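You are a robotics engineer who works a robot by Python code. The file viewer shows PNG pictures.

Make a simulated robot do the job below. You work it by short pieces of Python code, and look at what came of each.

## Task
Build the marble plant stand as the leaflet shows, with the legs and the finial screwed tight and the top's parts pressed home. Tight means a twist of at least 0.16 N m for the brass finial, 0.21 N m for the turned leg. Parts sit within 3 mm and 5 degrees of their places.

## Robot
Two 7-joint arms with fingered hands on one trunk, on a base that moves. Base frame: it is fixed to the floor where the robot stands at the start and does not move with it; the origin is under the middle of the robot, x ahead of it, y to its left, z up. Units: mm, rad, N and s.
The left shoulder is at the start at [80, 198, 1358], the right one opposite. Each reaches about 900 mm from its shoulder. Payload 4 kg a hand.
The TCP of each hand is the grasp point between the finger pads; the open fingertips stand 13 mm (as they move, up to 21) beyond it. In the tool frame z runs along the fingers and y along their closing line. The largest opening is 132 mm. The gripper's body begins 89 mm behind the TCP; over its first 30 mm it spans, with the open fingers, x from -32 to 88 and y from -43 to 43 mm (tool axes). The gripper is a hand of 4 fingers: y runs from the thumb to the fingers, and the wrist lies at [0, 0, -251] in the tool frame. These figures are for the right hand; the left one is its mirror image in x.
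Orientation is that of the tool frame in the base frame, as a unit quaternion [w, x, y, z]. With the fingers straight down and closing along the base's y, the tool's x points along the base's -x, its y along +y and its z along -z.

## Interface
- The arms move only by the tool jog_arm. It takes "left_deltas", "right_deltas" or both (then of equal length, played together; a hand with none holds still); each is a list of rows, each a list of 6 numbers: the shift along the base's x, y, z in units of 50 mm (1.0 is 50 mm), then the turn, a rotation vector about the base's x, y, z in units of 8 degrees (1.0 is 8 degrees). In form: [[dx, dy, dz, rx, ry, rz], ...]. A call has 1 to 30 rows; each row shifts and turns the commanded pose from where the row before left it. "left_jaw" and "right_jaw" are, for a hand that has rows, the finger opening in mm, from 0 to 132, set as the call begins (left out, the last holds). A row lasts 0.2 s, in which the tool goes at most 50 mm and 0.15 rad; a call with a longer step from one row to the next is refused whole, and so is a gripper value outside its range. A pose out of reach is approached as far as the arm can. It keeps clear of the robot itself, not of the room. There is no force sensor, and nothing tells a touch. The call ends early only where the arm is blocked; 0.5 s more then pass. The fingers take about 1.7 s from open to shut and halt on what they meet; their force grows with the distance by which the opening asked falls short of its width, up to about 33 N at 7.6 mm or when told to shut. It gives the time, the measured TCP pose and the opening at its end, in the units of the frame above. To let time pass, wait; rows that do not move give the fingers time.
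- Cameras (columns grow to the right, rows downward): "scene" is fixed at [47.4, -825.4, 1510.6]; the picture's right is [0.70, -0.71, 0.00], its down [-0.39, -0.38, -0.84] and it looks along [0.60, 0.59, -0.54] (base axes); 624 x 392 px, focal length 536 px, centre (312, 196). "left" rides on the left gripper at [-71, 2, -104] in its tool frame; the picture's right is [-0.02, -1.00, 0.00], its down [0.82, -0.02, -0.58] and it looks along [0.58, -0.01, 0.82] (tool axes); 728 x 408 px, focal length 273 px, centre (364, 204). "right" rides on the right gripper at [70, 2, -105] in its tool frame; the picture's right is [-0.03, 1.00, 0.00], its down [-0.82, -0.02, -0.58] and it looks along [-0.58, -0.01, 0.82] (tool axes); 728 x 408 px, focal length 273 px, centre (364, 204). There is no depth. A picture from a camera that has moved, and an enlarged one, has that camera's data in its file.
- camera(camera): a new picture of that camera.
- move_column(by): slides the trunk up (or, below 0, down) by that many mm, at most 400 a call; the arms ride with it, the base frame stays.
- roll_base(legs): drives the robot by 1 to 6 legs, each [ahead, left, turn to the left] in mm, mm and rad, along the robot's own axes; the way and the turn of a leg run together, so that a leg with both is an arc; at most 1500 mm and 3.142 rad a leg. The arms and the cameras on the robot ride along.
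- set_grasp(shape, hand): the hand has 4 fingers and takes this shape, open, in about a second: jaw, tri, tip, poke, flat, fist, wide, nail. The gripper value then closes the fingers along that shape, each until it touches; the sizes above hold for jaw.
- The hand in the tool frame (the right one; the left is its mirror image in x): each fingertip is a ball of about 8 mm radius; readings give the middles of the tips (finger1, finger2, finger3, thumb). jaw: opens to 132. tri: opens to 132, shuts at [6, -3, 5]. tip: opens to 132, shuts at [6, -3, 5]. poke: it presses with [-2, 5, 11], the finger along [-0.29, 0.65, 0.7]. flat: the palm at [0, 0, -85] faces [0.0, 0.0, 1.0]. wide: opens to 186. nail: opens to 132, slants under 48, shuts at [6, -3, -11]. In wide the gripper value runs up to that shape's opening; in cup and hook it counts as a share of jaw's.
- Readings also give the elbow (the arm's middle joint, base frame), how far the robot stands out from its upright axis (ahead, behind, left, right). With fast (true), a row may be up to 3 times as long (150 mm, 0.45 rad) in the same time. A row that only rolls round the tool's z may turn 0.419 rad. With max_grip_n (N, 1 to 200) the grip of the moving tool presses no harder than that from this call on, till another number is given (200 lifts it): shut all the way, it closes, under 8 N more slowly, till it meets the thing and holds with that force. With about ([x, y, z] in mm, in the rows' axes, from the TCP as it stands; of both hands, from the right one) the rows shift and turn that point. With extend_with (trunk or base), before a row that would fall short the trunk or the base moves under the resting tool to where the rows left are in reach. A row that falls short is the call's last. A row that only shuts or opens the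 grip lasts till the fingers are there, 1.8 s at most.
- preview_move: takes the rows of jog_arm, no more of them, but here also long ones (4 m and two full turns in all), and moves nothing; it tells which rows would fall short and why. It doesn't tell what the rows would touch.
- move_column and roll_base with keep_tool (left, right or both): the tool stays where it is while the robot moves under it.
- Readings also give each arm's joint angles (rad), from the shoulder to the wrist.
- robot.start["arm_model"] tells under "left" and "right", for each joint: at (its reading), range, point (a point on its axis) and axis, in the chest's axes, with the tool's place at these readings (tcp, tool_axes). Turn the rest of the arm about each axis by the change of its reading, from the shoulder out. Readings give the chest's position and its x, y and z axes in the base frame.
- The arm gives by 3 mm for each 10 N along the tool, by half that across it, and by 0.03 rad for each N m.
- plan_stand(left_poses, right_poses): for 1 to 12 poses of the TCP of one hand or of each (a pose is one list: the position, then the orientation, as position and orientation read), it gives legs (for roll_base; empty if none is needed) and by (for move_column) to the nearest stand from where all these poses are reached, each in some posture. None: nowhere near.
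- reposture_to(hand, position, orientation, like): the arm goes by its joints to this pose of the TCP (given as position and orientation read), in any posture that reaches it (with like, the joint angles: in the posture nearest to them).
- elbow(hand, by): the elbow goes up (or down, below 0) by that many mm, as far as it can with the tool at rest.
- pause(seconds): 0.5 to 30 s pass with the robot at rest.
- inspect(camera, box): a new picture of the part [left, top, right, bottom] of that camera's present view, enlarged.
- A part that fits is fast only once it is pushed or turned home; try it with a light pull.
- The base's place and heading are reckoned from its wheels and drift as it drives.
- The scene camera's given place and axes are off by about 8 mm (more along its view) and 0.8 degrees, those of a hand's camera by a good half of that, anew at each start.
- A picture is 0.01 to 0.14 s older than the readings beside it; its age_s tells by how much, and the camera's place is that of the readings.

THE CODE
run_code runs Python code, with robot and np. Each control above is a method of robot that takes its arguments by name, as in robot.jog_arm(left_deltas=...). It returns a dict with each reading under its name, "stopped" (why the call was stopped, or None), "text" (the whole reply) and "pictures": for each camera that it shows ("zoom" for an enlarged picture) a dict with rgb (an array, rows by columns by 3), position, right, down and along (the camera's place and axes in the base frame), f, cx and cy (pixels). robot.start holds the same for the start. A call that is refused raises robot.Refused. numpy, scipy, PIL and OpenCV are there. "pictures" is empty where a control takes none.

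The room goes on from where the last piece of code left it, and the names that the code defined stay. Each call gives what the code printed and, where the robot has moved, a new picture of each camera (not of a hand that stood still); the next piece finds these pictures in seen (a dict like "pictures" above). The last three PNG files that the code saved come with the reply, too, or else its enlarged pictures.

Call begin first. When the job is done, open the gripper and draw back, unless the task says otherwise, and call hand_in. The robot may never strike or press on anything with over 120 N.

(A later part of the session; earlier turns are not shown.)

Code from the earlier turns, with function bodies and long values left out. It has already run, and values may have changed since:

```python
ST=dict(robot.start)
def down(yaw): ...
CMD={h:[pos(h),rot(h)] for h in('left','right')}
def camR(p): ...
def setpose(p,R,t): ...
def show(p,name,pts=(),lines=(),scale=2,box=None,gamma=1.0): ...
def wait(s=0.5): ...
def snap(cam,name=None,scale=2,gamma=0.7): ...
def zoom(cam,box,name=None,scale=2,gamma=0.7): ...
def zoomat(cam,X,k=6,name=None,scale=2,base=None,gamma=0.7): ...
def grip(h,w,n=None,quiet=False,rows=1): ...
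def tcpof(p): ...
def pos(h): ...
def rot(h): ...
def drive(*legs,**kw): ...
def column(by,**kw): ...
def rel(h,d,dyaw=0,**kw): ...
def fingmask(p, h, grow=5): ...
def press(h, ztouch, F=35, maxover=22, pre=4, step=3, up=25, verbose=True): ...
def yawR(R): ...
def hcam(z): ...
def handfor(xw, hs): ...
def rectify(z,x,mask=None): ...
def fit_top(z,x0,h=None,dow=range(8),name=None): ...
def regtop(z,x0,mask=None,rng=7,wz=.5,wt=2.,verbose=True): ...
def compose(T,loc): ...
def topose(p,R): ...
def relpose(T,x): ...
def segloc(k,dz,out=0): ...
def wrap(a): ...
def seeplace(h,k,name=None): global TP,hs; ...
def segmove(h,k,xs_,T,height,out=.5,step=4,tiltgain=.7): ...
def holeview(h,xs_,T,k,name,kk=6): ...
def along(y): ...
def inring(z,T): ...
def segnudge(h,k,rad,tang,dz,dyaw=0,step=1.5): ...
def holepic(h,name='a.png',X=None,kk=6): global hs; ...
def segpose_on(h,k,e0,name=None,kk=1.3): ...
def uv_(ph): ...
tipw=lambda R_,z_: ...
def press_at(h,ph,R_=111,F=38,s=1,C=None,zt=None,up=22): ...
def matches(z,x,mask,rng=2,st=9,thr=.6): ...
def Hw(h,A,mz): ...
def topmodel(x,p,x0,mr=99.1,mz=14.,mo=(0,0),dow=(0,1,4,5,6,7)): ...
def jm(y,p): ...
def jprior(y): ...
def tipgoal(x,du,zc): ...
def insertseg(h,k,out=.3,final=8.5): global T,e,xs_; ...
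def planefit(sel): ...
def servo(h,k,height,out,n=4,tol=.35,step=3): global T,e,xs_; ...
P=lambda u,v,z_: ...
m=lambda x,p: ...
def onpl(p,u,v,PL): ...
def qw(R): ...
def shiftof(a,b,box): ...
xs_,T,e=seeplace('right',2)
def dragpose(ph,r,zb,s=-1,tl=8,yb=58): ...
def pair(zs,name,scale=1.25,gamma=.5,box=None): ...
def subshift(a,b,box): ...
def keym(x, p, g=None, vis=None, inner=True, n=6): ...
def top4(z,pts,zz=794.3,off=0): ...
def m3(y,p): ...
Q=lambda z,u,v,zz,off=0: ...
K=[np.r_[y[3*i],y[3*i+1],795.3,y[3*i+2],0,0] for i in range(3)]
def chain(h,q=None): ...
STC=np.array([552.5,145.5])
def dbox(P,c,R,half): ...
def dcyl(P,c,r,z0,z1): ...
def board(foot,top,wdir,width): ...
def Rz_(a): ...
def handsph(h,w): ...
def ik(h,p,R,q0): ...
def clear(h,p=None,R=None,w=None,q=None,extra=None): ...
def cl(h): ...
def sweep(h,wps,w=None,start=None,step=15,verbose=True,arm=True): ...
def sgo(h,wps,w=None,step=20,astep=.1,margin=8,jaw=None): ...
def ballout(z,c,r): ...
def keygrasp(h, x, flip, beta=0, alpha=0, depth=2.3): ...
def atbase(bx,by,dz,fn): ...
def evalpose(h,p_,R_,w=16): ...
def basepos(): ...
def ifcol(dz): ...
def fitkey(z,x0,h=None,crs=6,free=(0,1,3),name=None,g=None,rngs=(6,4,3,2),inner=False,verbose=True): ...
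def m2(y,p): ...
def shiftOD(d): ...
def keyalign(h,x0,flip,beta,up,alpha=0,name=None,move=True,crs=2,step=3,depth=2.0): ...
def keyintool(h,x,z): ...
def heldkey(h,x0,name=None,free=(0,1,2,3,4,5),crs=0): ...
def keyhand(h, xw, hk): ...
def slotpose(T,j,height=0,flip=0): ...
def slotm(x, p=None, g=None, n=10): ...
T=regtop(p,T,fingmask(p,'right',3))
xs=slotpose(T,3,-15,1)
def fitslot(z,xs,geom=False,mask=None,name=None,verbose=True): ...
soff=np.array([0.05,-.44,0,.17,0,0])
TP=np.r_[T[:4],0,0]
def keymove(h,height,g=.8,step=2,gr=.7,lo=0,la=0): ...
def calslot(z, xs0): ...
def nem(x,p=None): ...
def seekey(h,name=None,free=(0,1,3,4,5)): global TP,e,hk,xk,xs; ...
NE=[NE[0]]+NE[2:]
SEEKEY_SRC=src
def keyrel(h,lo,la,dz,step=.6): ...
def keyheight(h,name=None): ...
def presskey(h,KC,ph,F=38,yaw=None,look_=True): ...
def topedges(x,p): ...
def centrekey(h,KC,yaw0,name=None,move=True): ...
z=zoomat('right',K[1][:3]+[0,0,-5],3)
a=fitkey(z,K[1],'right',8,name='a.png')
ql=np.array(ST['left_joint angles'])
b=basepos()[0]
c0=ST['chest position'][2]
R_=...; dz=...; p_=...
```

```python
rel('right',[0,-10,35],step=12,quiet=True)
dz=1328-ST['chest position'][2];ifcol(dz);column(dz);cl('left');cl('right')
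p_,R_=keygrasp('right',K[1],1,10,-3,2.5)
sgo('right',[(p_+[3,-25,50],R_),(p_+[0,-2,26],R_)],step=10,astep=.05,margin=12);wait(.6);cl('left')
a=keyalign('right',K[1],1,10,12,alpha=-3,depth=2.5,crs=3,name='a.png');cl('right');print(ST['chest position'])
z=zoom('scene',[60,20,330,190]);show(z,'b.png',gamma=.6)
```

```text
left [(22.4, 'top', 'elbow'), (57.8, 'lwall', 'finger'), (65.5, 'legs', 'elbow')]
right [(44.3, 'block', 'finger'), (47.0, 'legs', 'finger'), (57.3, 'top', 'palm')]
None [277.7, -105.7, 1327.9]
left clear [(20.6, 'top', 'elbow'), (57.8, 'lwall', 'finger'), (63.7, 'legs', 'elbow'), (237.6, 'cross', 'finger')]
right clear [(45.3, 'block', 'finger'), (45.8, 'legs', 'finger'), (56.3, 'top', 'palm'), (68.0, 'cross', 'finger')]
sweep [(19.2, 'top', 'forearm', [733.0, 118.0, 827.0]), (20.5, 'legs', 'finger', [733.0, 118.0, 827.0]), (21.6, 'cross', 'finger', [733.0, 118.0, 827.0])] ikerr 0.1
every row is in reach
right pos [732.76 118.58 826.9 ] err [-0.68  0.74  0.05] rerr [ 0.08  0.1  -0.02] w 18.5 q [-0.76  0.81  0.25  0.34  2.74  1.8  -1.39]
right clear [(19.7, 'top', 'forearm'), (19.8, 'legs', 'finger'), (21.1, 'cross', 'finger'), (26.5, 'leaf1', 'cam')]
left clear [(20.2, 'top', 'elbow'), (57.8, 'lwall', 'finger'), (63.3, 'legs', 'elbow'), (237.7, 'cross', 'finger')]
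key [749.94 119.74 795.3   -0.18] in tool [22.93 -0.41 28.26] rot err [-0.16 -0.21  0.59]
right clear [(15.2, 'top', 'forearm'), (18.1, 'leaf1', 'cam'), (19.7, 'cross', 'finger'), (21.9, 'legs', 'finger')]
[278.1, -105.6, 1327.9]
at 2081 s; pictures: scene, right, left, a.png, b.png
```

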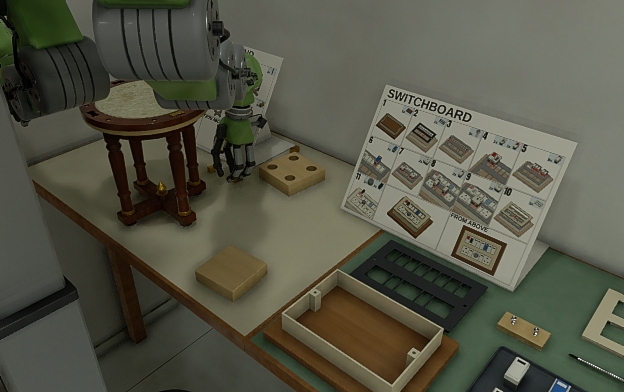

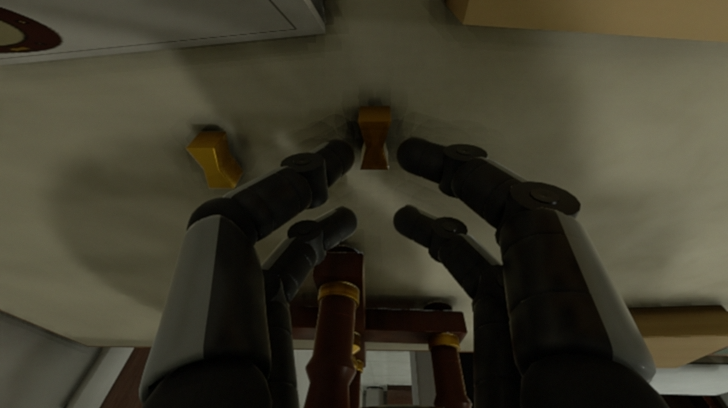

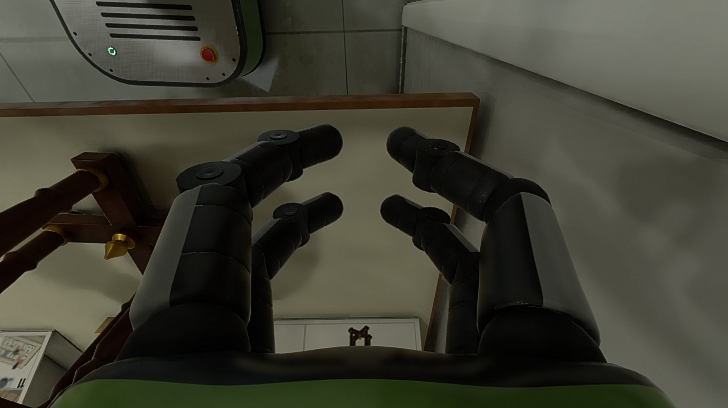

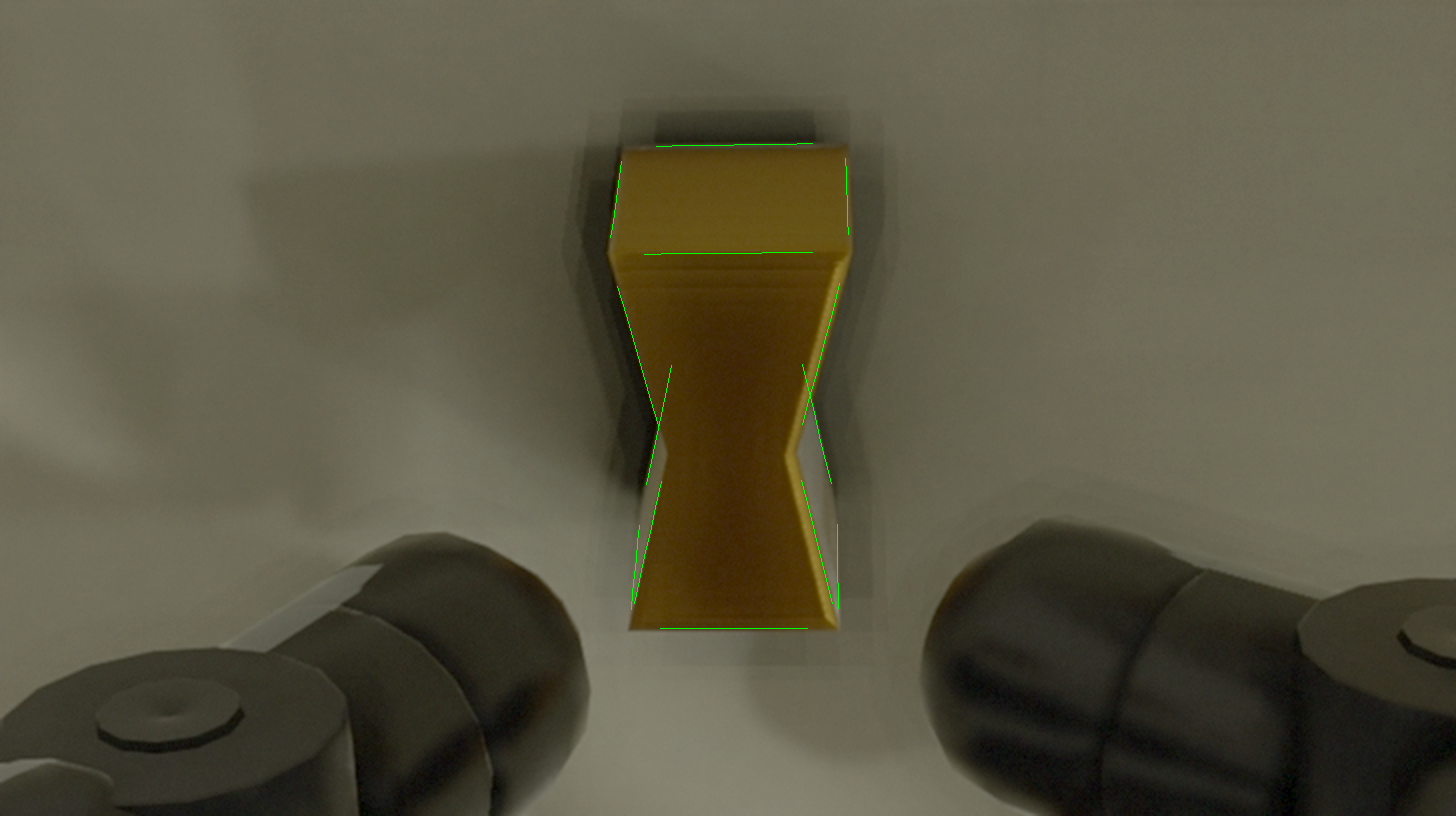

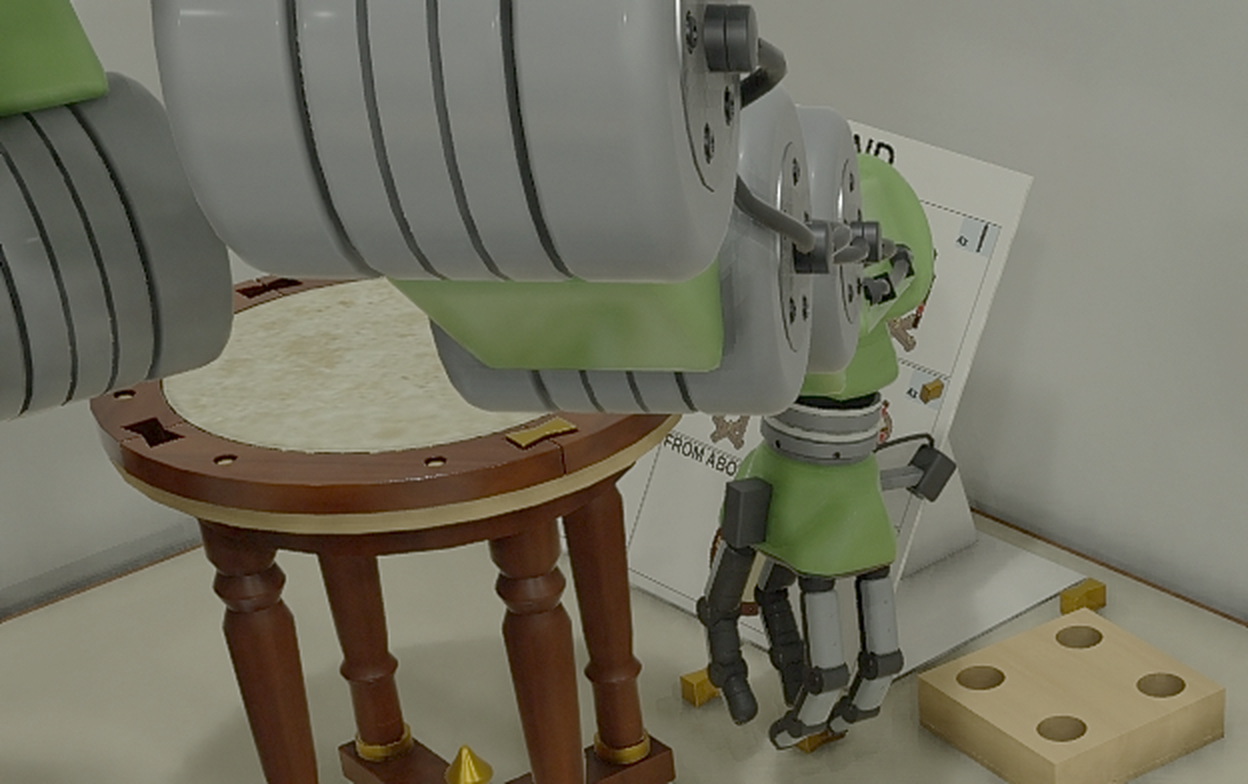

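```python
def pinchkey(h,a,flip,be,al=0,depth=2.5,name='a.png',lift=8):
    a=keyalign(h,a,flip,be,3.5,alpha=al,depth=depth);a=keyalign(h,a,flip,be,0,alpha=al,depth=depth,step=1.5);a=keyalign(h,a,flip,be,0,alpha=al,depth=depth,move=False);cl(h)
    z=snap(h);hk=keyintool(h,a,z);zp=tcpof(z)[0][2]
    grip(h,0,n=6,quiet=True);wait(1.8);print(ST[h+'_fingertips'])
    h1,z=heldkey(h,hk,None,free=(0,1,3,4),crs=2);print('on table',h1.round(2))
    rel(h,[0,0,lift],step=2,quiet=True);wait(1)
    h2,z=heldkey(h,h1,name);print('lifted',h2.round(2));h2[2]=(h1[2]+2*h2[2])/3
    return h2,zp
hk,zp=pinchkey('right',a,1,10,-3)
```

```text
key [750.3  118.65 795.3   -0.16] in tool [19.24 -0.08 13.45] rot err [0.38 0.05 0.09]
key [750.6  119.29 795.3   -0.19] in tool [18.68 -0.3   6.57] rot err [-0.27  0.01  0.15]
key [750.52 119.28 795.3   -0.25] in tool [17.09  0.61  2.3 ] rot err [0.32 0.31 0.05]
right clear [(11.3, 'top', 'forearm'), (12.3, 'leaf1', 'cam'), (19.7, 'cross', 'finger'), (21.8, 'legs', 'finger')]
[[17.4, 9.7, 4.8], [-18.2, 7.0, 4.1], [-17.5, -4.7, 4.9], [19.7, -10.2, 5.3]]
on table [-17.1   -0.63  -2.3  179.26   2.44   9.7 ]
lifted [-17.53  -0.49  -1.08 179.56   1.48  10.01]
at 2089 s; pictures: scene, right, a.png
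```

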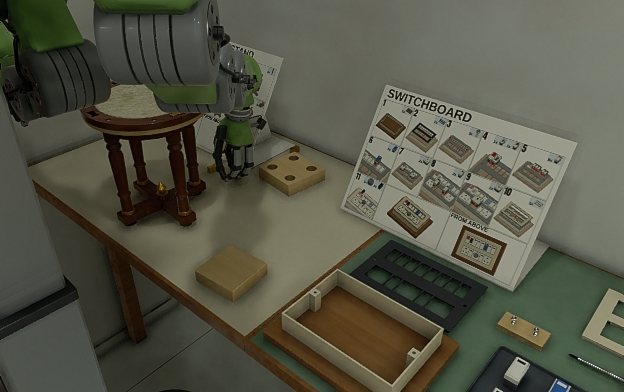

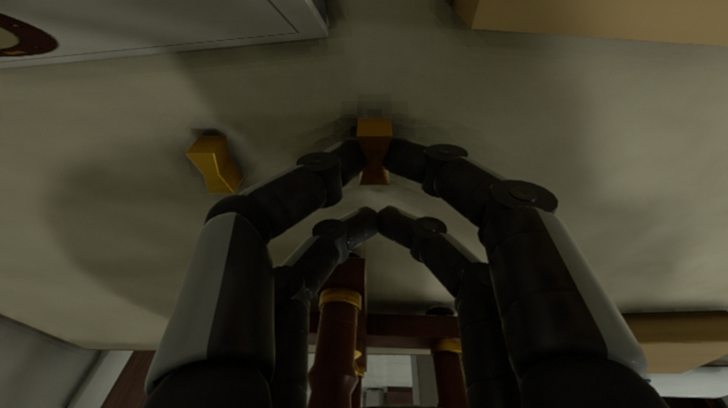

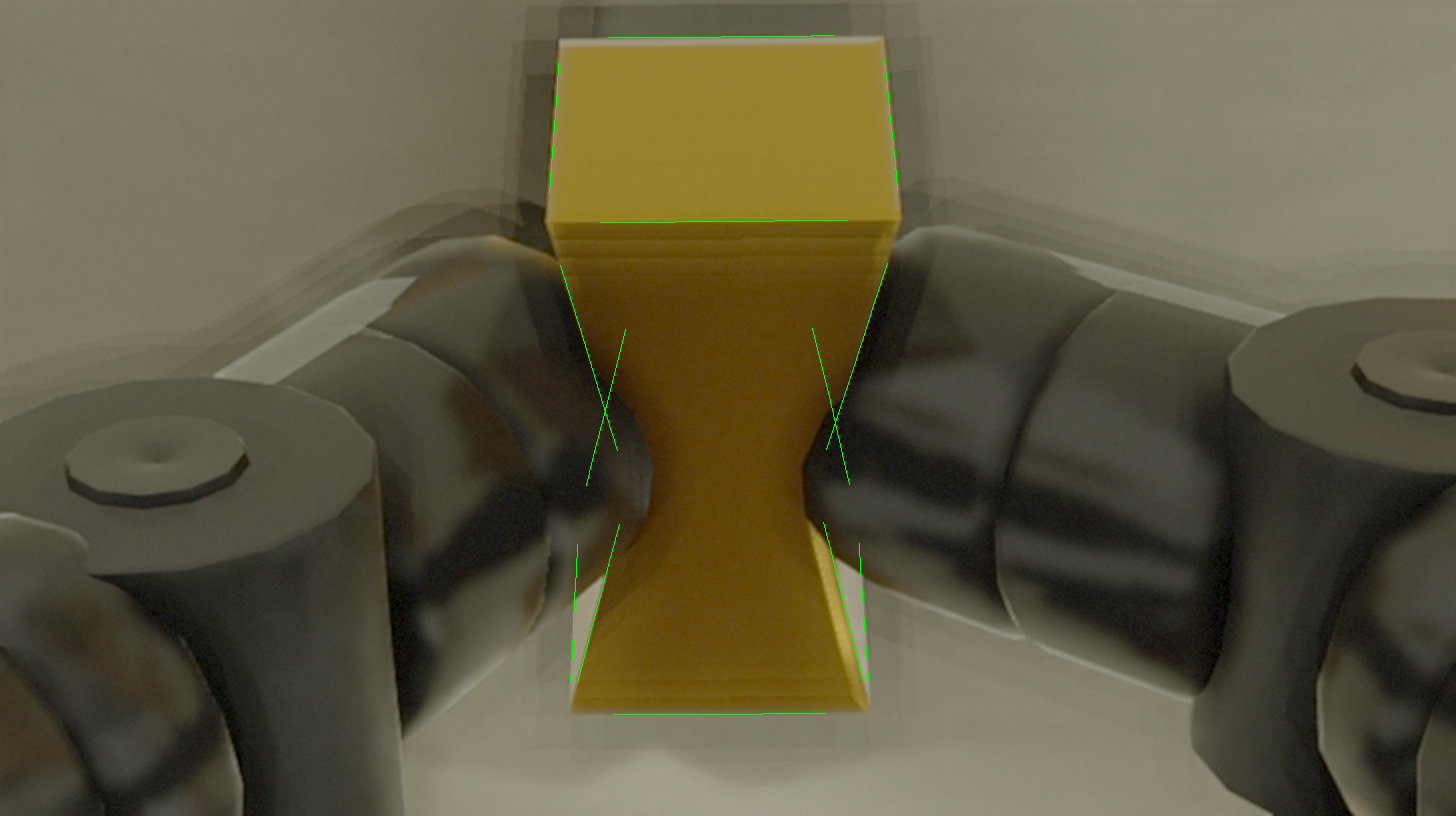

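```python
R_=CMD['right'][1];p0=CMD['right'][0]
sgo('right',[(p0+[1,-6,22],R_),((738,50,870),R_),((725,-70,930),R_),((715,-100,990),R_)],w=8,step=18,margin=9)
column(ST['trunk travel left (down, up)'][1]);cl('left');cl('right')
J=0;TP=np.array([*STC,1043.3,-.8,0,0])
for fl in(0,1):
    p_,R_=keyhand('right',slotpose(TP,J,16,fl),hk);print(fl,p_,yawR(R_),R_.apply([0,0,1]))
    if abs(wrap(yawR(R_)-89))<20: FL=fl
def hoverpose(h,back=24,height=16):
    p_,R_=keyhand(h,slotpose(TP,J,height,FL),hk);d=R_.apply([-1 if h=='right' else 1,0,0]);d[2]=0;return p_+back*d/np.linalg.norm(d),R_
p_,R_=hoverpose('right')
sgo('right',[((700,-40,1102),R_),(p_+[0,0,8],R_),(p_,R_)],w=8,step=20,astep=.12,margin=12);wait(.6)
def lookslot(h,name='a.png'):
    global TP,soff,NE,T
    p=snap(h);T=regtop(p,TP,fingmask(p,h,3),rng=10);T=regtop(p,T,fingmask(p,h,3));TP=np.r_[T[:4],0,0];x0=slotpose(T,J,-15,FL)
    z=zoomat(h,x0[:3],5);setpose(z,camR(p),p['position']);y=fitslot(z,x0,True,name=name)
    soff=np.array([y[0],y[1],0,y[2],0,0]);NE=calslot(z,compose(x0,soff));NE=[NE[0]]+NE[2:];return y
lookslot('right')
```

```text
sweep [(15.3, 'top', 'forearm', [735.0, 117.0, 820.0]), (20.2, 'cross', 'finger', [735.0, 117.0, 820.0]), (21.7, 'legs', 'finger', [735.0, 117.0, 820.0])] ikerr 0.1
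every row is in reach
right pos [ 714.72 -101.34  988.4 ] err [-0.28 -1.34 -1.6 ] rerr [-0.18 -0.24 -0.21] w 3.5 q [-0.42 -0.17  1.44  0.66  2.    2.84 -2.37]
right clear [(113.0, 'top', 'finger'), (148.7, 'legs', 'finger'), (155.1, 'leaf2', 'cam'), (181.6, 'block', 'finger')]
None [276.9, -107.5, 1427.0]
left clear [(57.9, 'lwall', 'finger'), (101.1, 'top', 'elbow'), (147.3, 'legs', 'elbow'), (296.9, 'cross', 'finger')]
right clear [(124.3, 'top', 'finger'), (166.1, 'legs', 'finger'), (195.2, 'leaf2', 'cam'), (200.0, 'wall', 'cam')]
0 [ 667.95  126.89 1092.8 ] -90.2324967711641 [-0.03 -0.17 -0.98]
1 [ 667.03  160.9  1092.8 ] 89.76750322883595 [ 0.03  0.17 -0.98]
sweep [(16.9, 'top', 'finger', [667.0, 185.0, 1093.0]), (65.4, 'legs', 'finger', [667.0, 185.0, 1093.0]), (196.8, 'leaf2', 'cam', [713.0, -98.0, 1074.0])] ikerr 0.0
every row is in reach
right pos [ 667.1   183.13 1092.  ] err [-0.02 -1.78 -0.8 ] rerr [-0.01  0.05 -0.01] w 2.9 q [-0.96  0.42  0.76  0.8   2.38  2.31  0.14]
right clear [(16.2, 'top', 'finger'), (64.4, 'legs', 'finger'), (227.3, 'leaf1', 'finger'), (263.2, 'cross', 'finger')]
regtop [ 554.21  146.37 1043.51   -0.83    0.06   -0.07] n 95 med mm 0.06
regtop [ 554.23  146.37 1043.53   -0.83    0.07   -0.08] n 94 med mm 0.06
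fit [-0.29  0.08 -0.43 13.61  7.64  4.55] n 60 med 0.26
0 [-0.02  0.11] 0.02; 1 [ 0.03 -0.08] 0.07; 2 [0.17] 0.02; 3 [0.12] 0.02; 4 [-0.1] 0.02;
at 2102 s; pictures: scene, right, left, a.png
```

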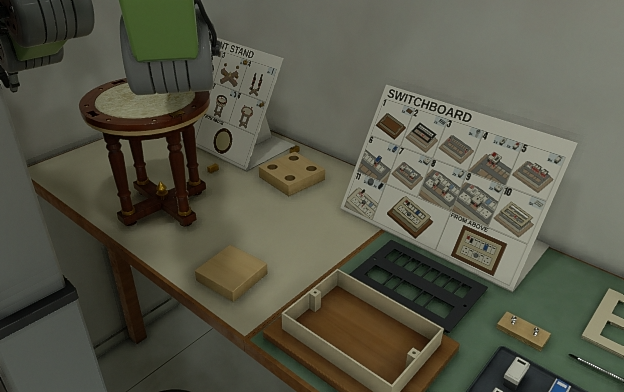

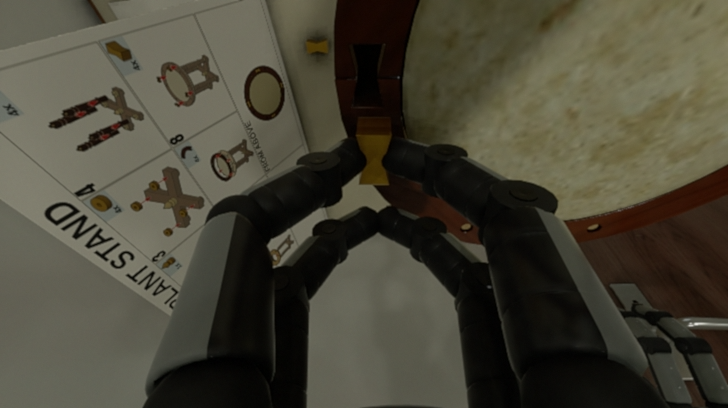

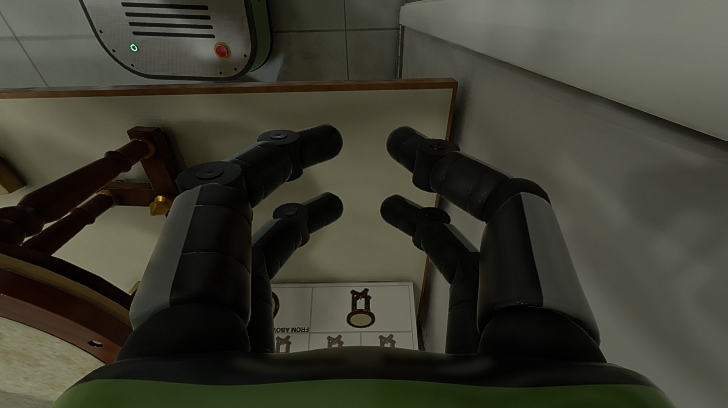

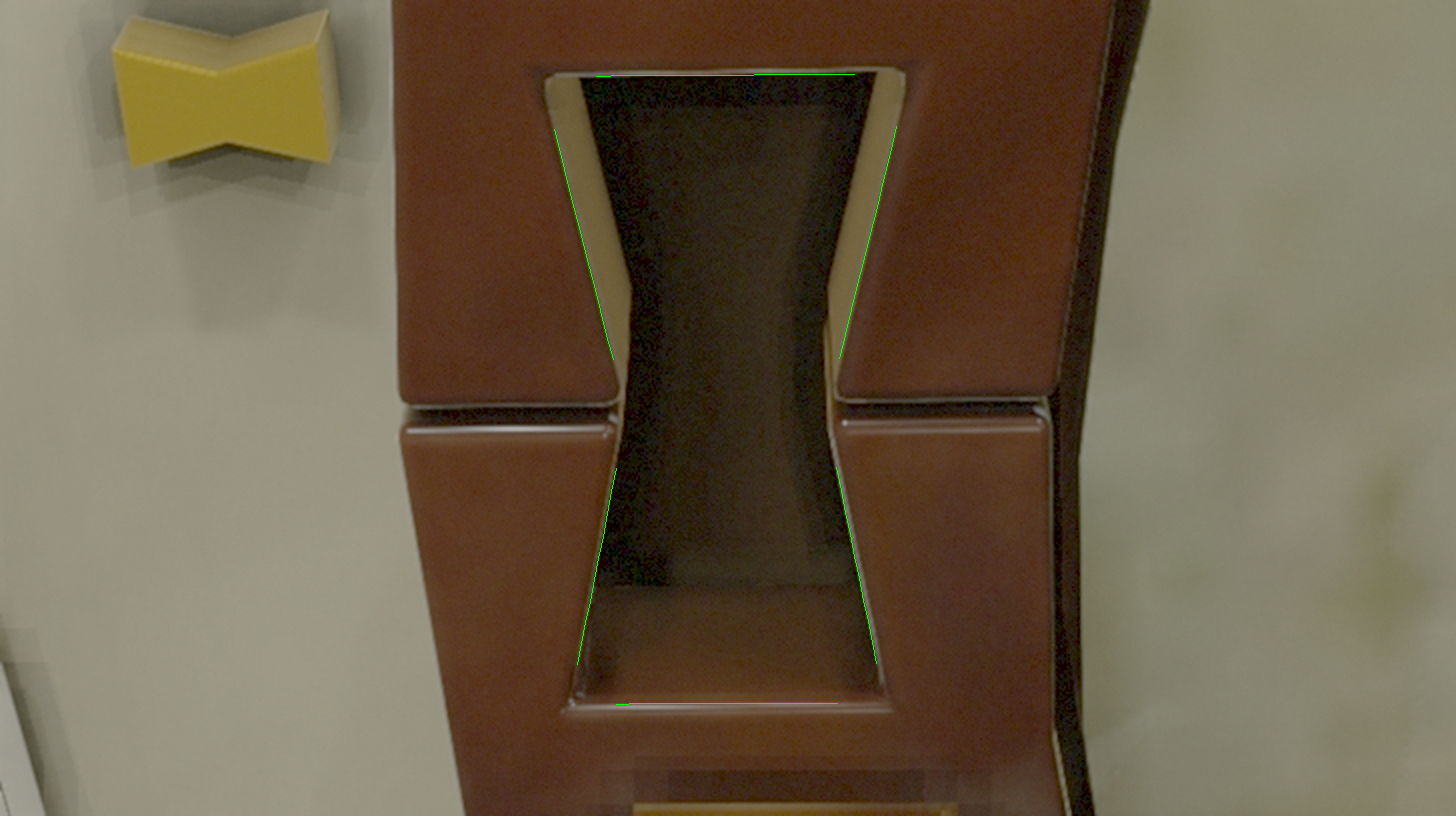

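```python
src=SEEKEY_SRC.replace("def seekey(h,name=None,free=(0,1,3,4,5)):","def seekey(h,name=None,free=(0,1,3,4,5),low=False):").replace("global hk,TP,xk,xs,e","global hk,TP,xk,xs,e,CORR")
src=src.replace("f=lambda y:compose(x0,np.array([y[0],y[1],0,y[3],0,0]))","f=lambda y:compose(x0,np.array([CORR[0] if low else y[0],y[1],0,CORR[3] if low else y[3],0,0]))").replace("nem(f(y)),np.zeros(4),[z],rngs=(10,6,4,3)","nem(f(y))[:1 if low else 9],CORR.copy(),[z],rngs=(7,4,3,3)").replace("xs=f(y)\n","xs=f(y)\n    if not low: CORR=y.copy()\n")
exec(src);SEEKEY2=src;CORR=np.zeros(4)
def approach(h,name='a.png'):
    global CORR
    CORR=np.zeros(4);seekey(h);keymove(h,7,g=1,step=6);seekey(h);keymove(h,4);seekey(h);keymove(h,2.2,step=1,g=.6);seekey(h,name)
approach('right')
```

```text
hk [-17.66  -0.74  -1.49 179.63   2.65   9.08] corr [ 0.    0.03  0.   -0.01] | e long -23.73 lat -3.34 h 15.64 yaw 0.66 roll -1.23 pitch 0.89 | dz -0.8
hk [-17.66  -0.73  -1.49 179.47   2.26   8.99] corr [ 0.02 -0.09  0.    0.3 ] | e long -0.25 lat 0.57 h 7.21 yaw -0.06 roll -0.41 pitch 0.75 | dz -1.4
hk [-17.66  -0.72  -1.49 179.46   2.04   9.06] corr [0.02 0.   0.   0.1 ] | e long -0.03 lat 0.88 h 3.95 yaw -0.14 roll 0.31 pitch 0.44 | dz -0.2
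hk [-17.67  -0.77  -1.49 179.58   2.35   9.07] corr [ 0.04 -0.05  0.    0.25] | e long -0.60 lat 0.08 h 2.37 yaw 0.13 roll -0.32 pitch 0.16 | dz 0.6
at 2107 s; pictures: scene, right, a.png
```

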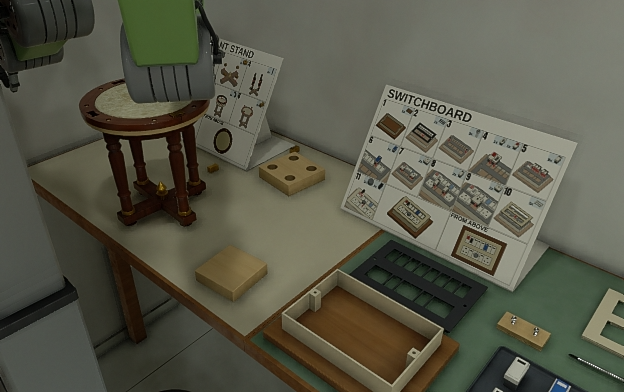

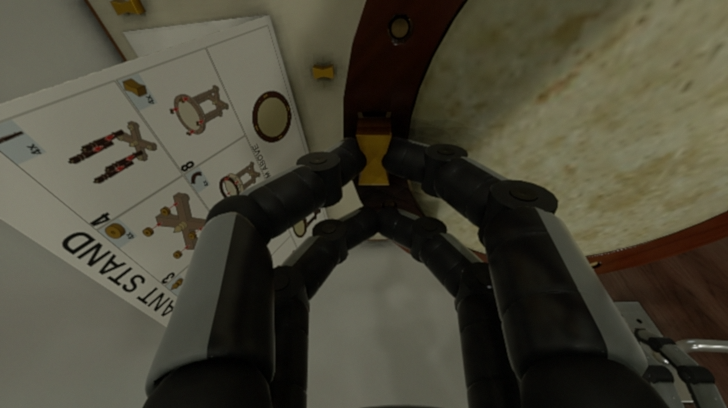

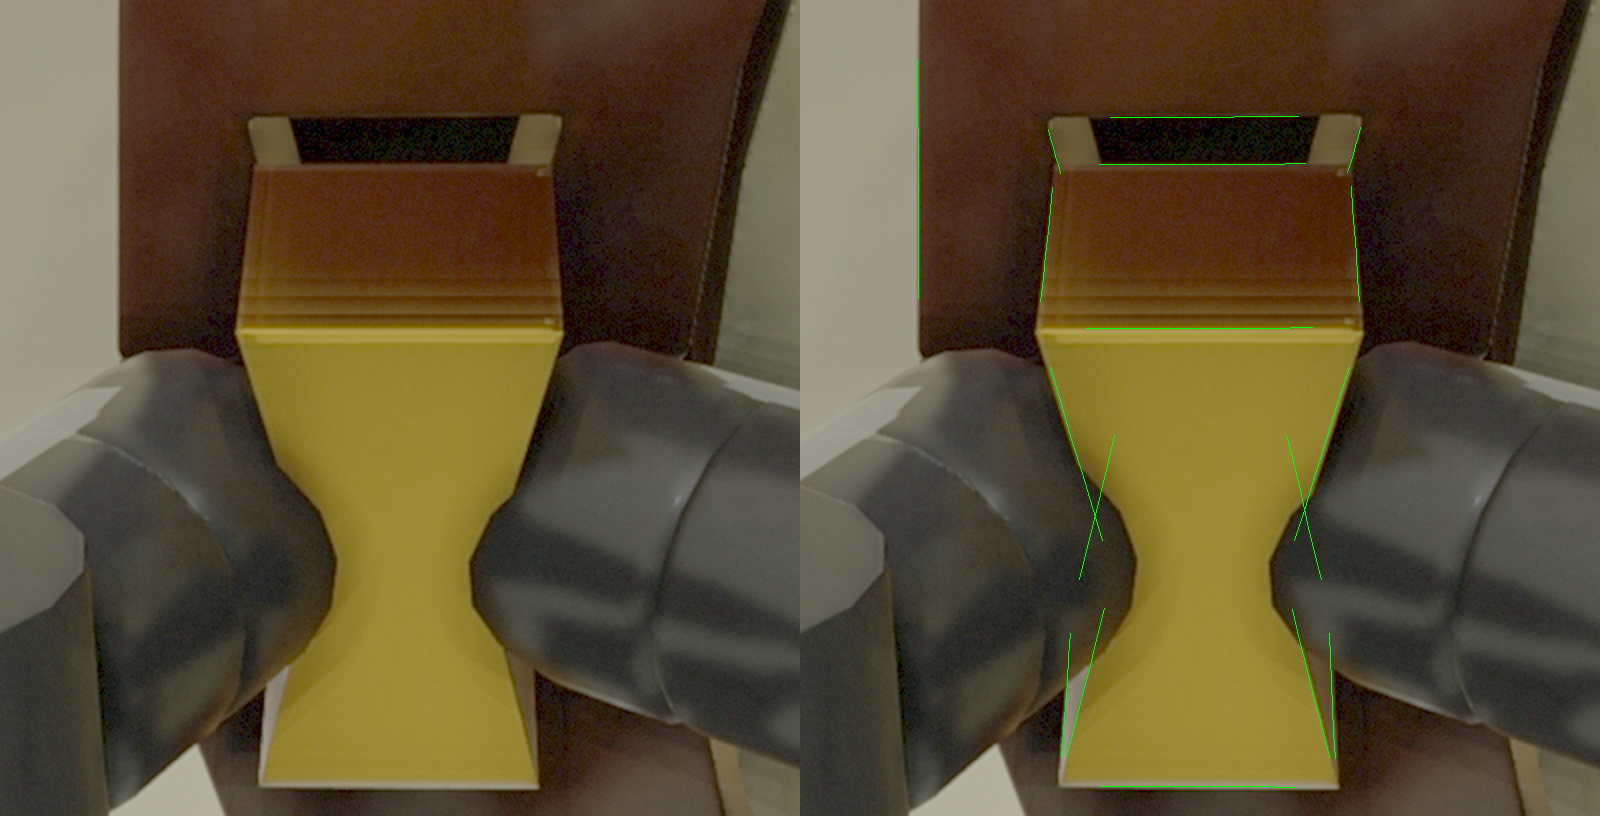

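```python
def trim(h,height,n=6,tl=.25,ta=.22):
    for i in range(n):
        if abs(e[0])<tl and abs(e[1])<ta and abs(e[2]-height)<.7: return True
        f=lambda v,t:0 if abs(v)<t*.8 else -np.sign(v)*max(.08,abs(v)*.45)
        keyrel(h,f(e[0],tl),f(e[1],ta),(height-e[2])*.7 if abs(height-e[2])>.4 else 0);seekey(h,low=e[2]<1.8)
    return False
print(trim('right',1.0));seekey('right','a.png',low=True)
```

```text
hk [-17.67  -0.79  -1.49 179.6    2.48   9.06] corr [-0.02  0.06  0.    0.32] | e long 0.43 lat 0.23 h 1.51 yaw 0.11 roll -0.45 pitch 0.11 | dz -0.7
hk [-17.66  -0.75  -1.49 179.43   2.46   9.01] corr [0.   0.11 0.   0.  ] | e long -0.52 lat -0.05 h 0.71 yaw -0.09 roll -0.39 pitch 0.21 | dz -1.0
hk [-17.76  -0.41  -1.49 179.34   0.29   9.08] corr [0.   0.06 0.   0.  ] | e long 0.09 lat 0.09 h 0.60 yaw -0.32 roll 1.72 pitch 0.11 | dz 0.9
True
hk [-17.76  -0.42  -1.49 179.38   0.33   9.06] corr [0.  0.1 0.  0. ] | e long 0.14 lat 0.10 h 0.68 yaw -0.30 roll 1.72 pitch 0.16 | dz 0.9
at 2110 s; pictures: scene, a.png
```

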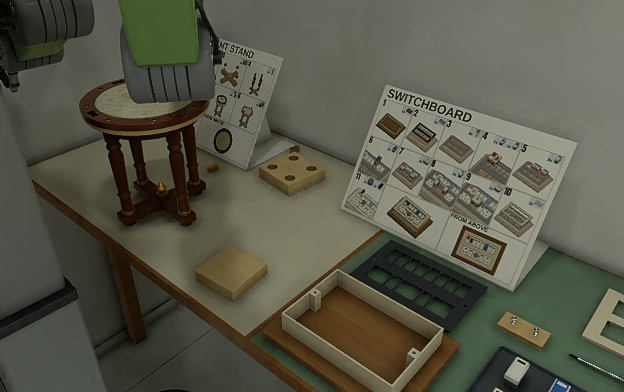

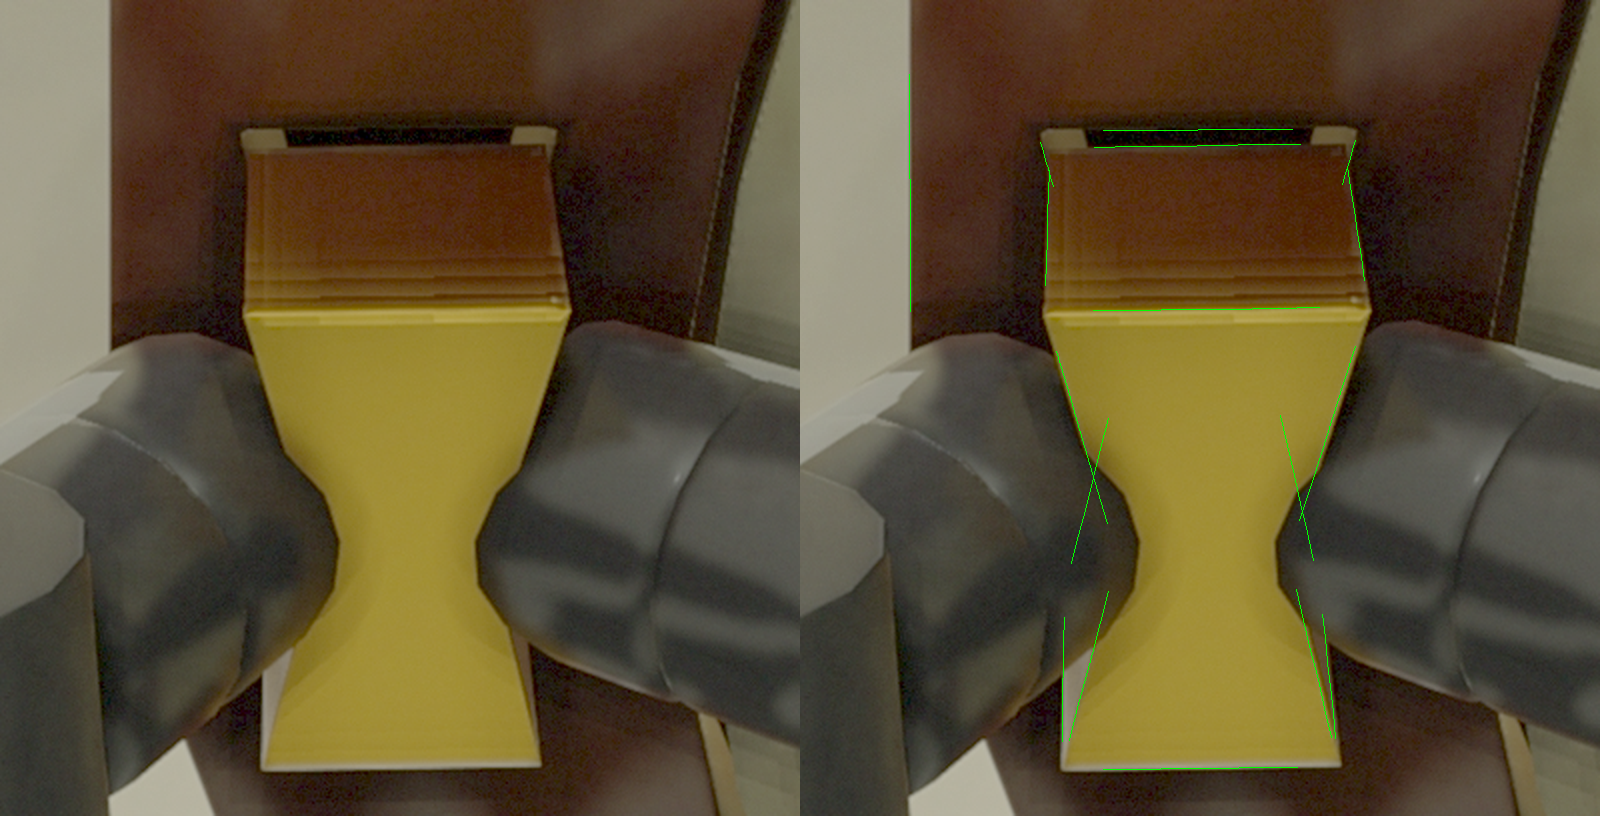

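```python
keyrel('right',0.1,0,-2.6);seekey('right','a.png',free=(0,1,3,4),low=True)
```

```text
hk [-17.75  -0.41  -1.49 179.46   0.02   9.06] corr [0.   0.04 0.   0.  ] | e long 0.06 lat -0.11 h -1.22 yaw -0.26 roll 1.99 pitch 0.12 | dz 0.0
at 2112 s; pictures: scene, a.png
```

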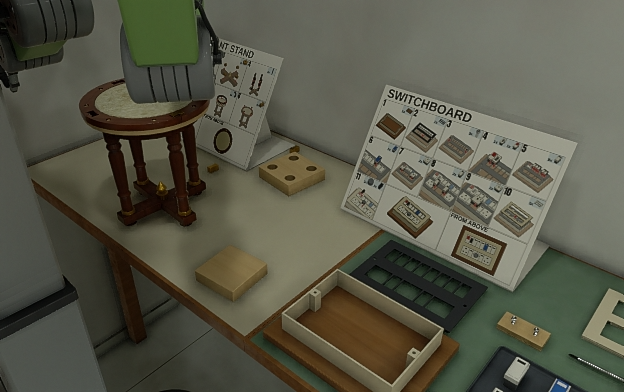

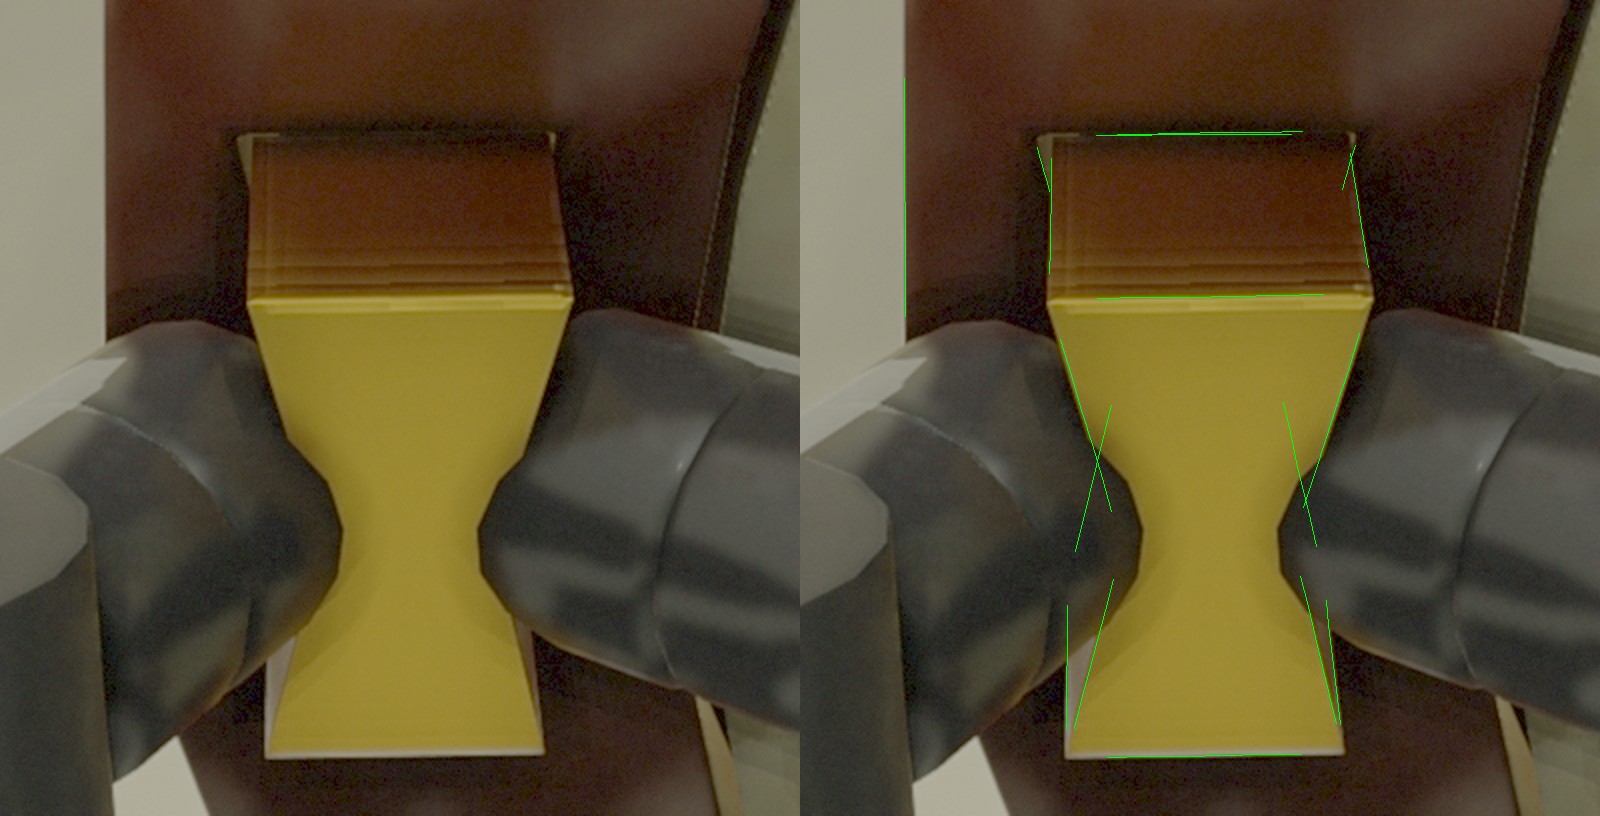

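```python
def letgo(h,dz=-1.4,name='b.png'):
    keyrel(h,0,0,dz);seekey(h,free=(0,1,3,4),low=True)
    grip(h,18,n=5,quiet=True);wait(1.1)
    rel(h,[0,0,12],step=3,quiet=True);wait(.6)
    z=zoomat(h,xs[:3],4.6);show(z,name,gamma=.45)
letgo('right')
```

```text
hk [-17.71  -0.63  -1.49 179.44   0.09   9.06] corr [0.   0.01 0.   0.  ] | e long -0.05 lat -0.25 h -1.66 yaw -0.24 roll 1.91 pitch 0.13 | dz 1.1
at 2118 s; pictures: scene, right, b.png
```

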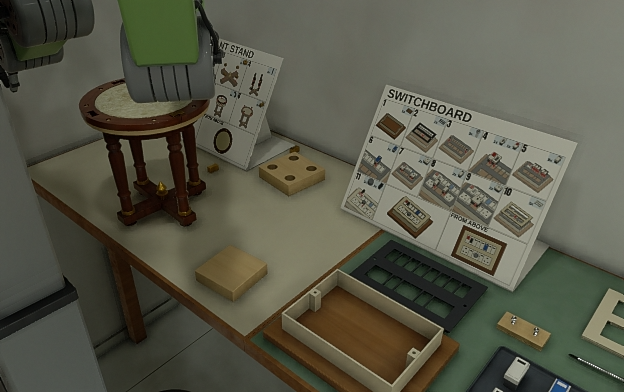

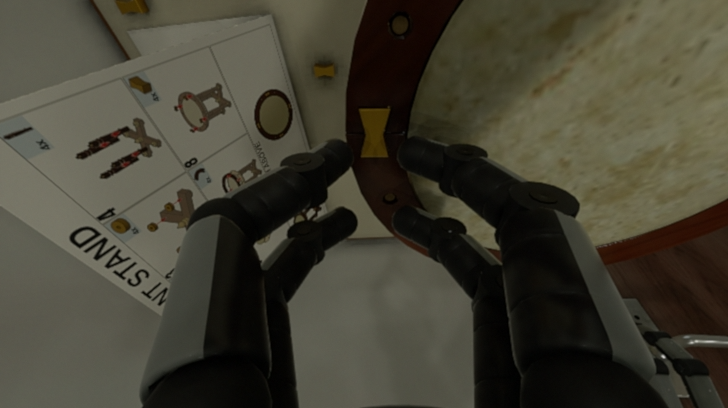

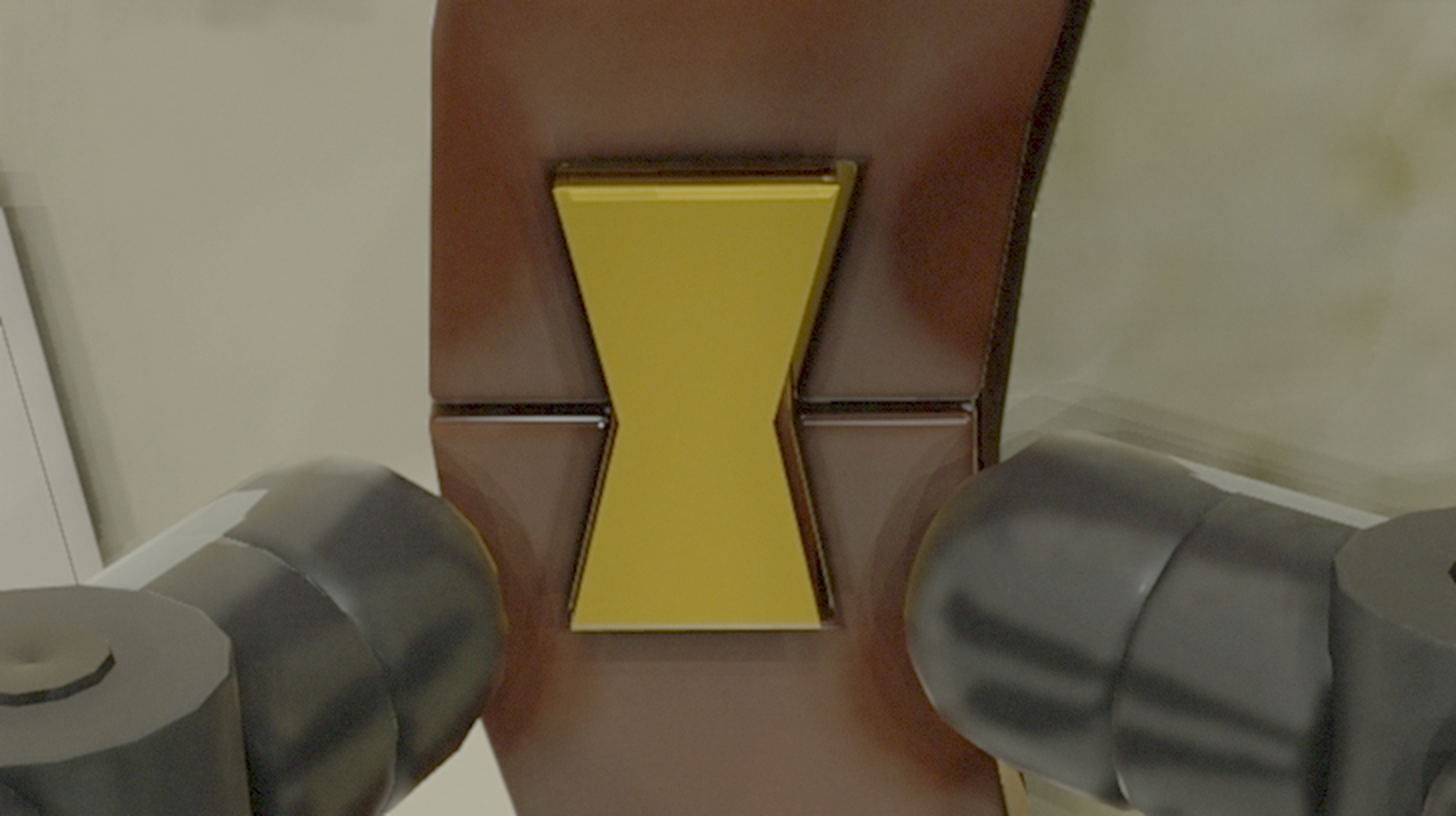

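```python
def pressseq(h,ph,yaw=None,F=38):
    KC=xs[:3].copy();presskey(h,KC,ph,yaw=yaw)
    centrekey(h,KC,xs[3]);zpre=centrekey(h,KC,xs[3],move=False)
    grip(h,0,n=200,quiet=True);wait(.8)
    press(h,1071.6,F=F,up=12)
    grip(h,18,quiet=True);wait(.8)
    zpost=centrekey(h,KC,xs[3],move=False)
    pair([zpre,zpost],'a.png',scale=2,box=(164,60,564,350),gamma=.45)
pressseq('right',-0.8)
```

```text
sweep [(9.5, 'top', 'finger', [687.0, 143.0, 1082.0]), (57.5, 'legs', 'finger', [687.0, 143.0, 1082.0]), (204.7, 'leaf1', 'cam', [687.0, 143.0, 1082.0])] ikerr 0.0
every row is in reach
right pos [ 687.25  143.55 1083.5 ] err [-0.07  0.6   1.5 ] rerr [-0.    0.11  0.35] w 18.6 q [-0.92  0.46  0.97  0.39  2.31  2.3  -1.48]
right clear [(11.0, 'top', 'finger'), (59.0, 'legs', 'finger'), (205.3, 'leaf1', 'cam'), (225.6, 'wall', 'cam')]
key vs pair [-1.75  0.68  0.  ]
key vs pair [0.48 0.76 0.  ]
right press [(np.float64(3.0), np.float64(1070.9), 6), (np.float64(6.0), np.float64(1070.7), 16), (np.float64(9.0), np.float64(1070.5), 25), (np.float64(12.0), np.float64(1069.9), 33), (np.float64(13.7), np.float64(1069.9), 39)] [ 686.33  144.83 1069.9 ] [[18.0, 6.0, 5.0], [-17.0, 5.0, 3.0], [-19.0, -4.0, 4.0], [19.0, -3.0, 4.0]]
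key vs pair [0.19 1.15 0.  ]
at 2137 s; pictures: scene, right, a.png
```

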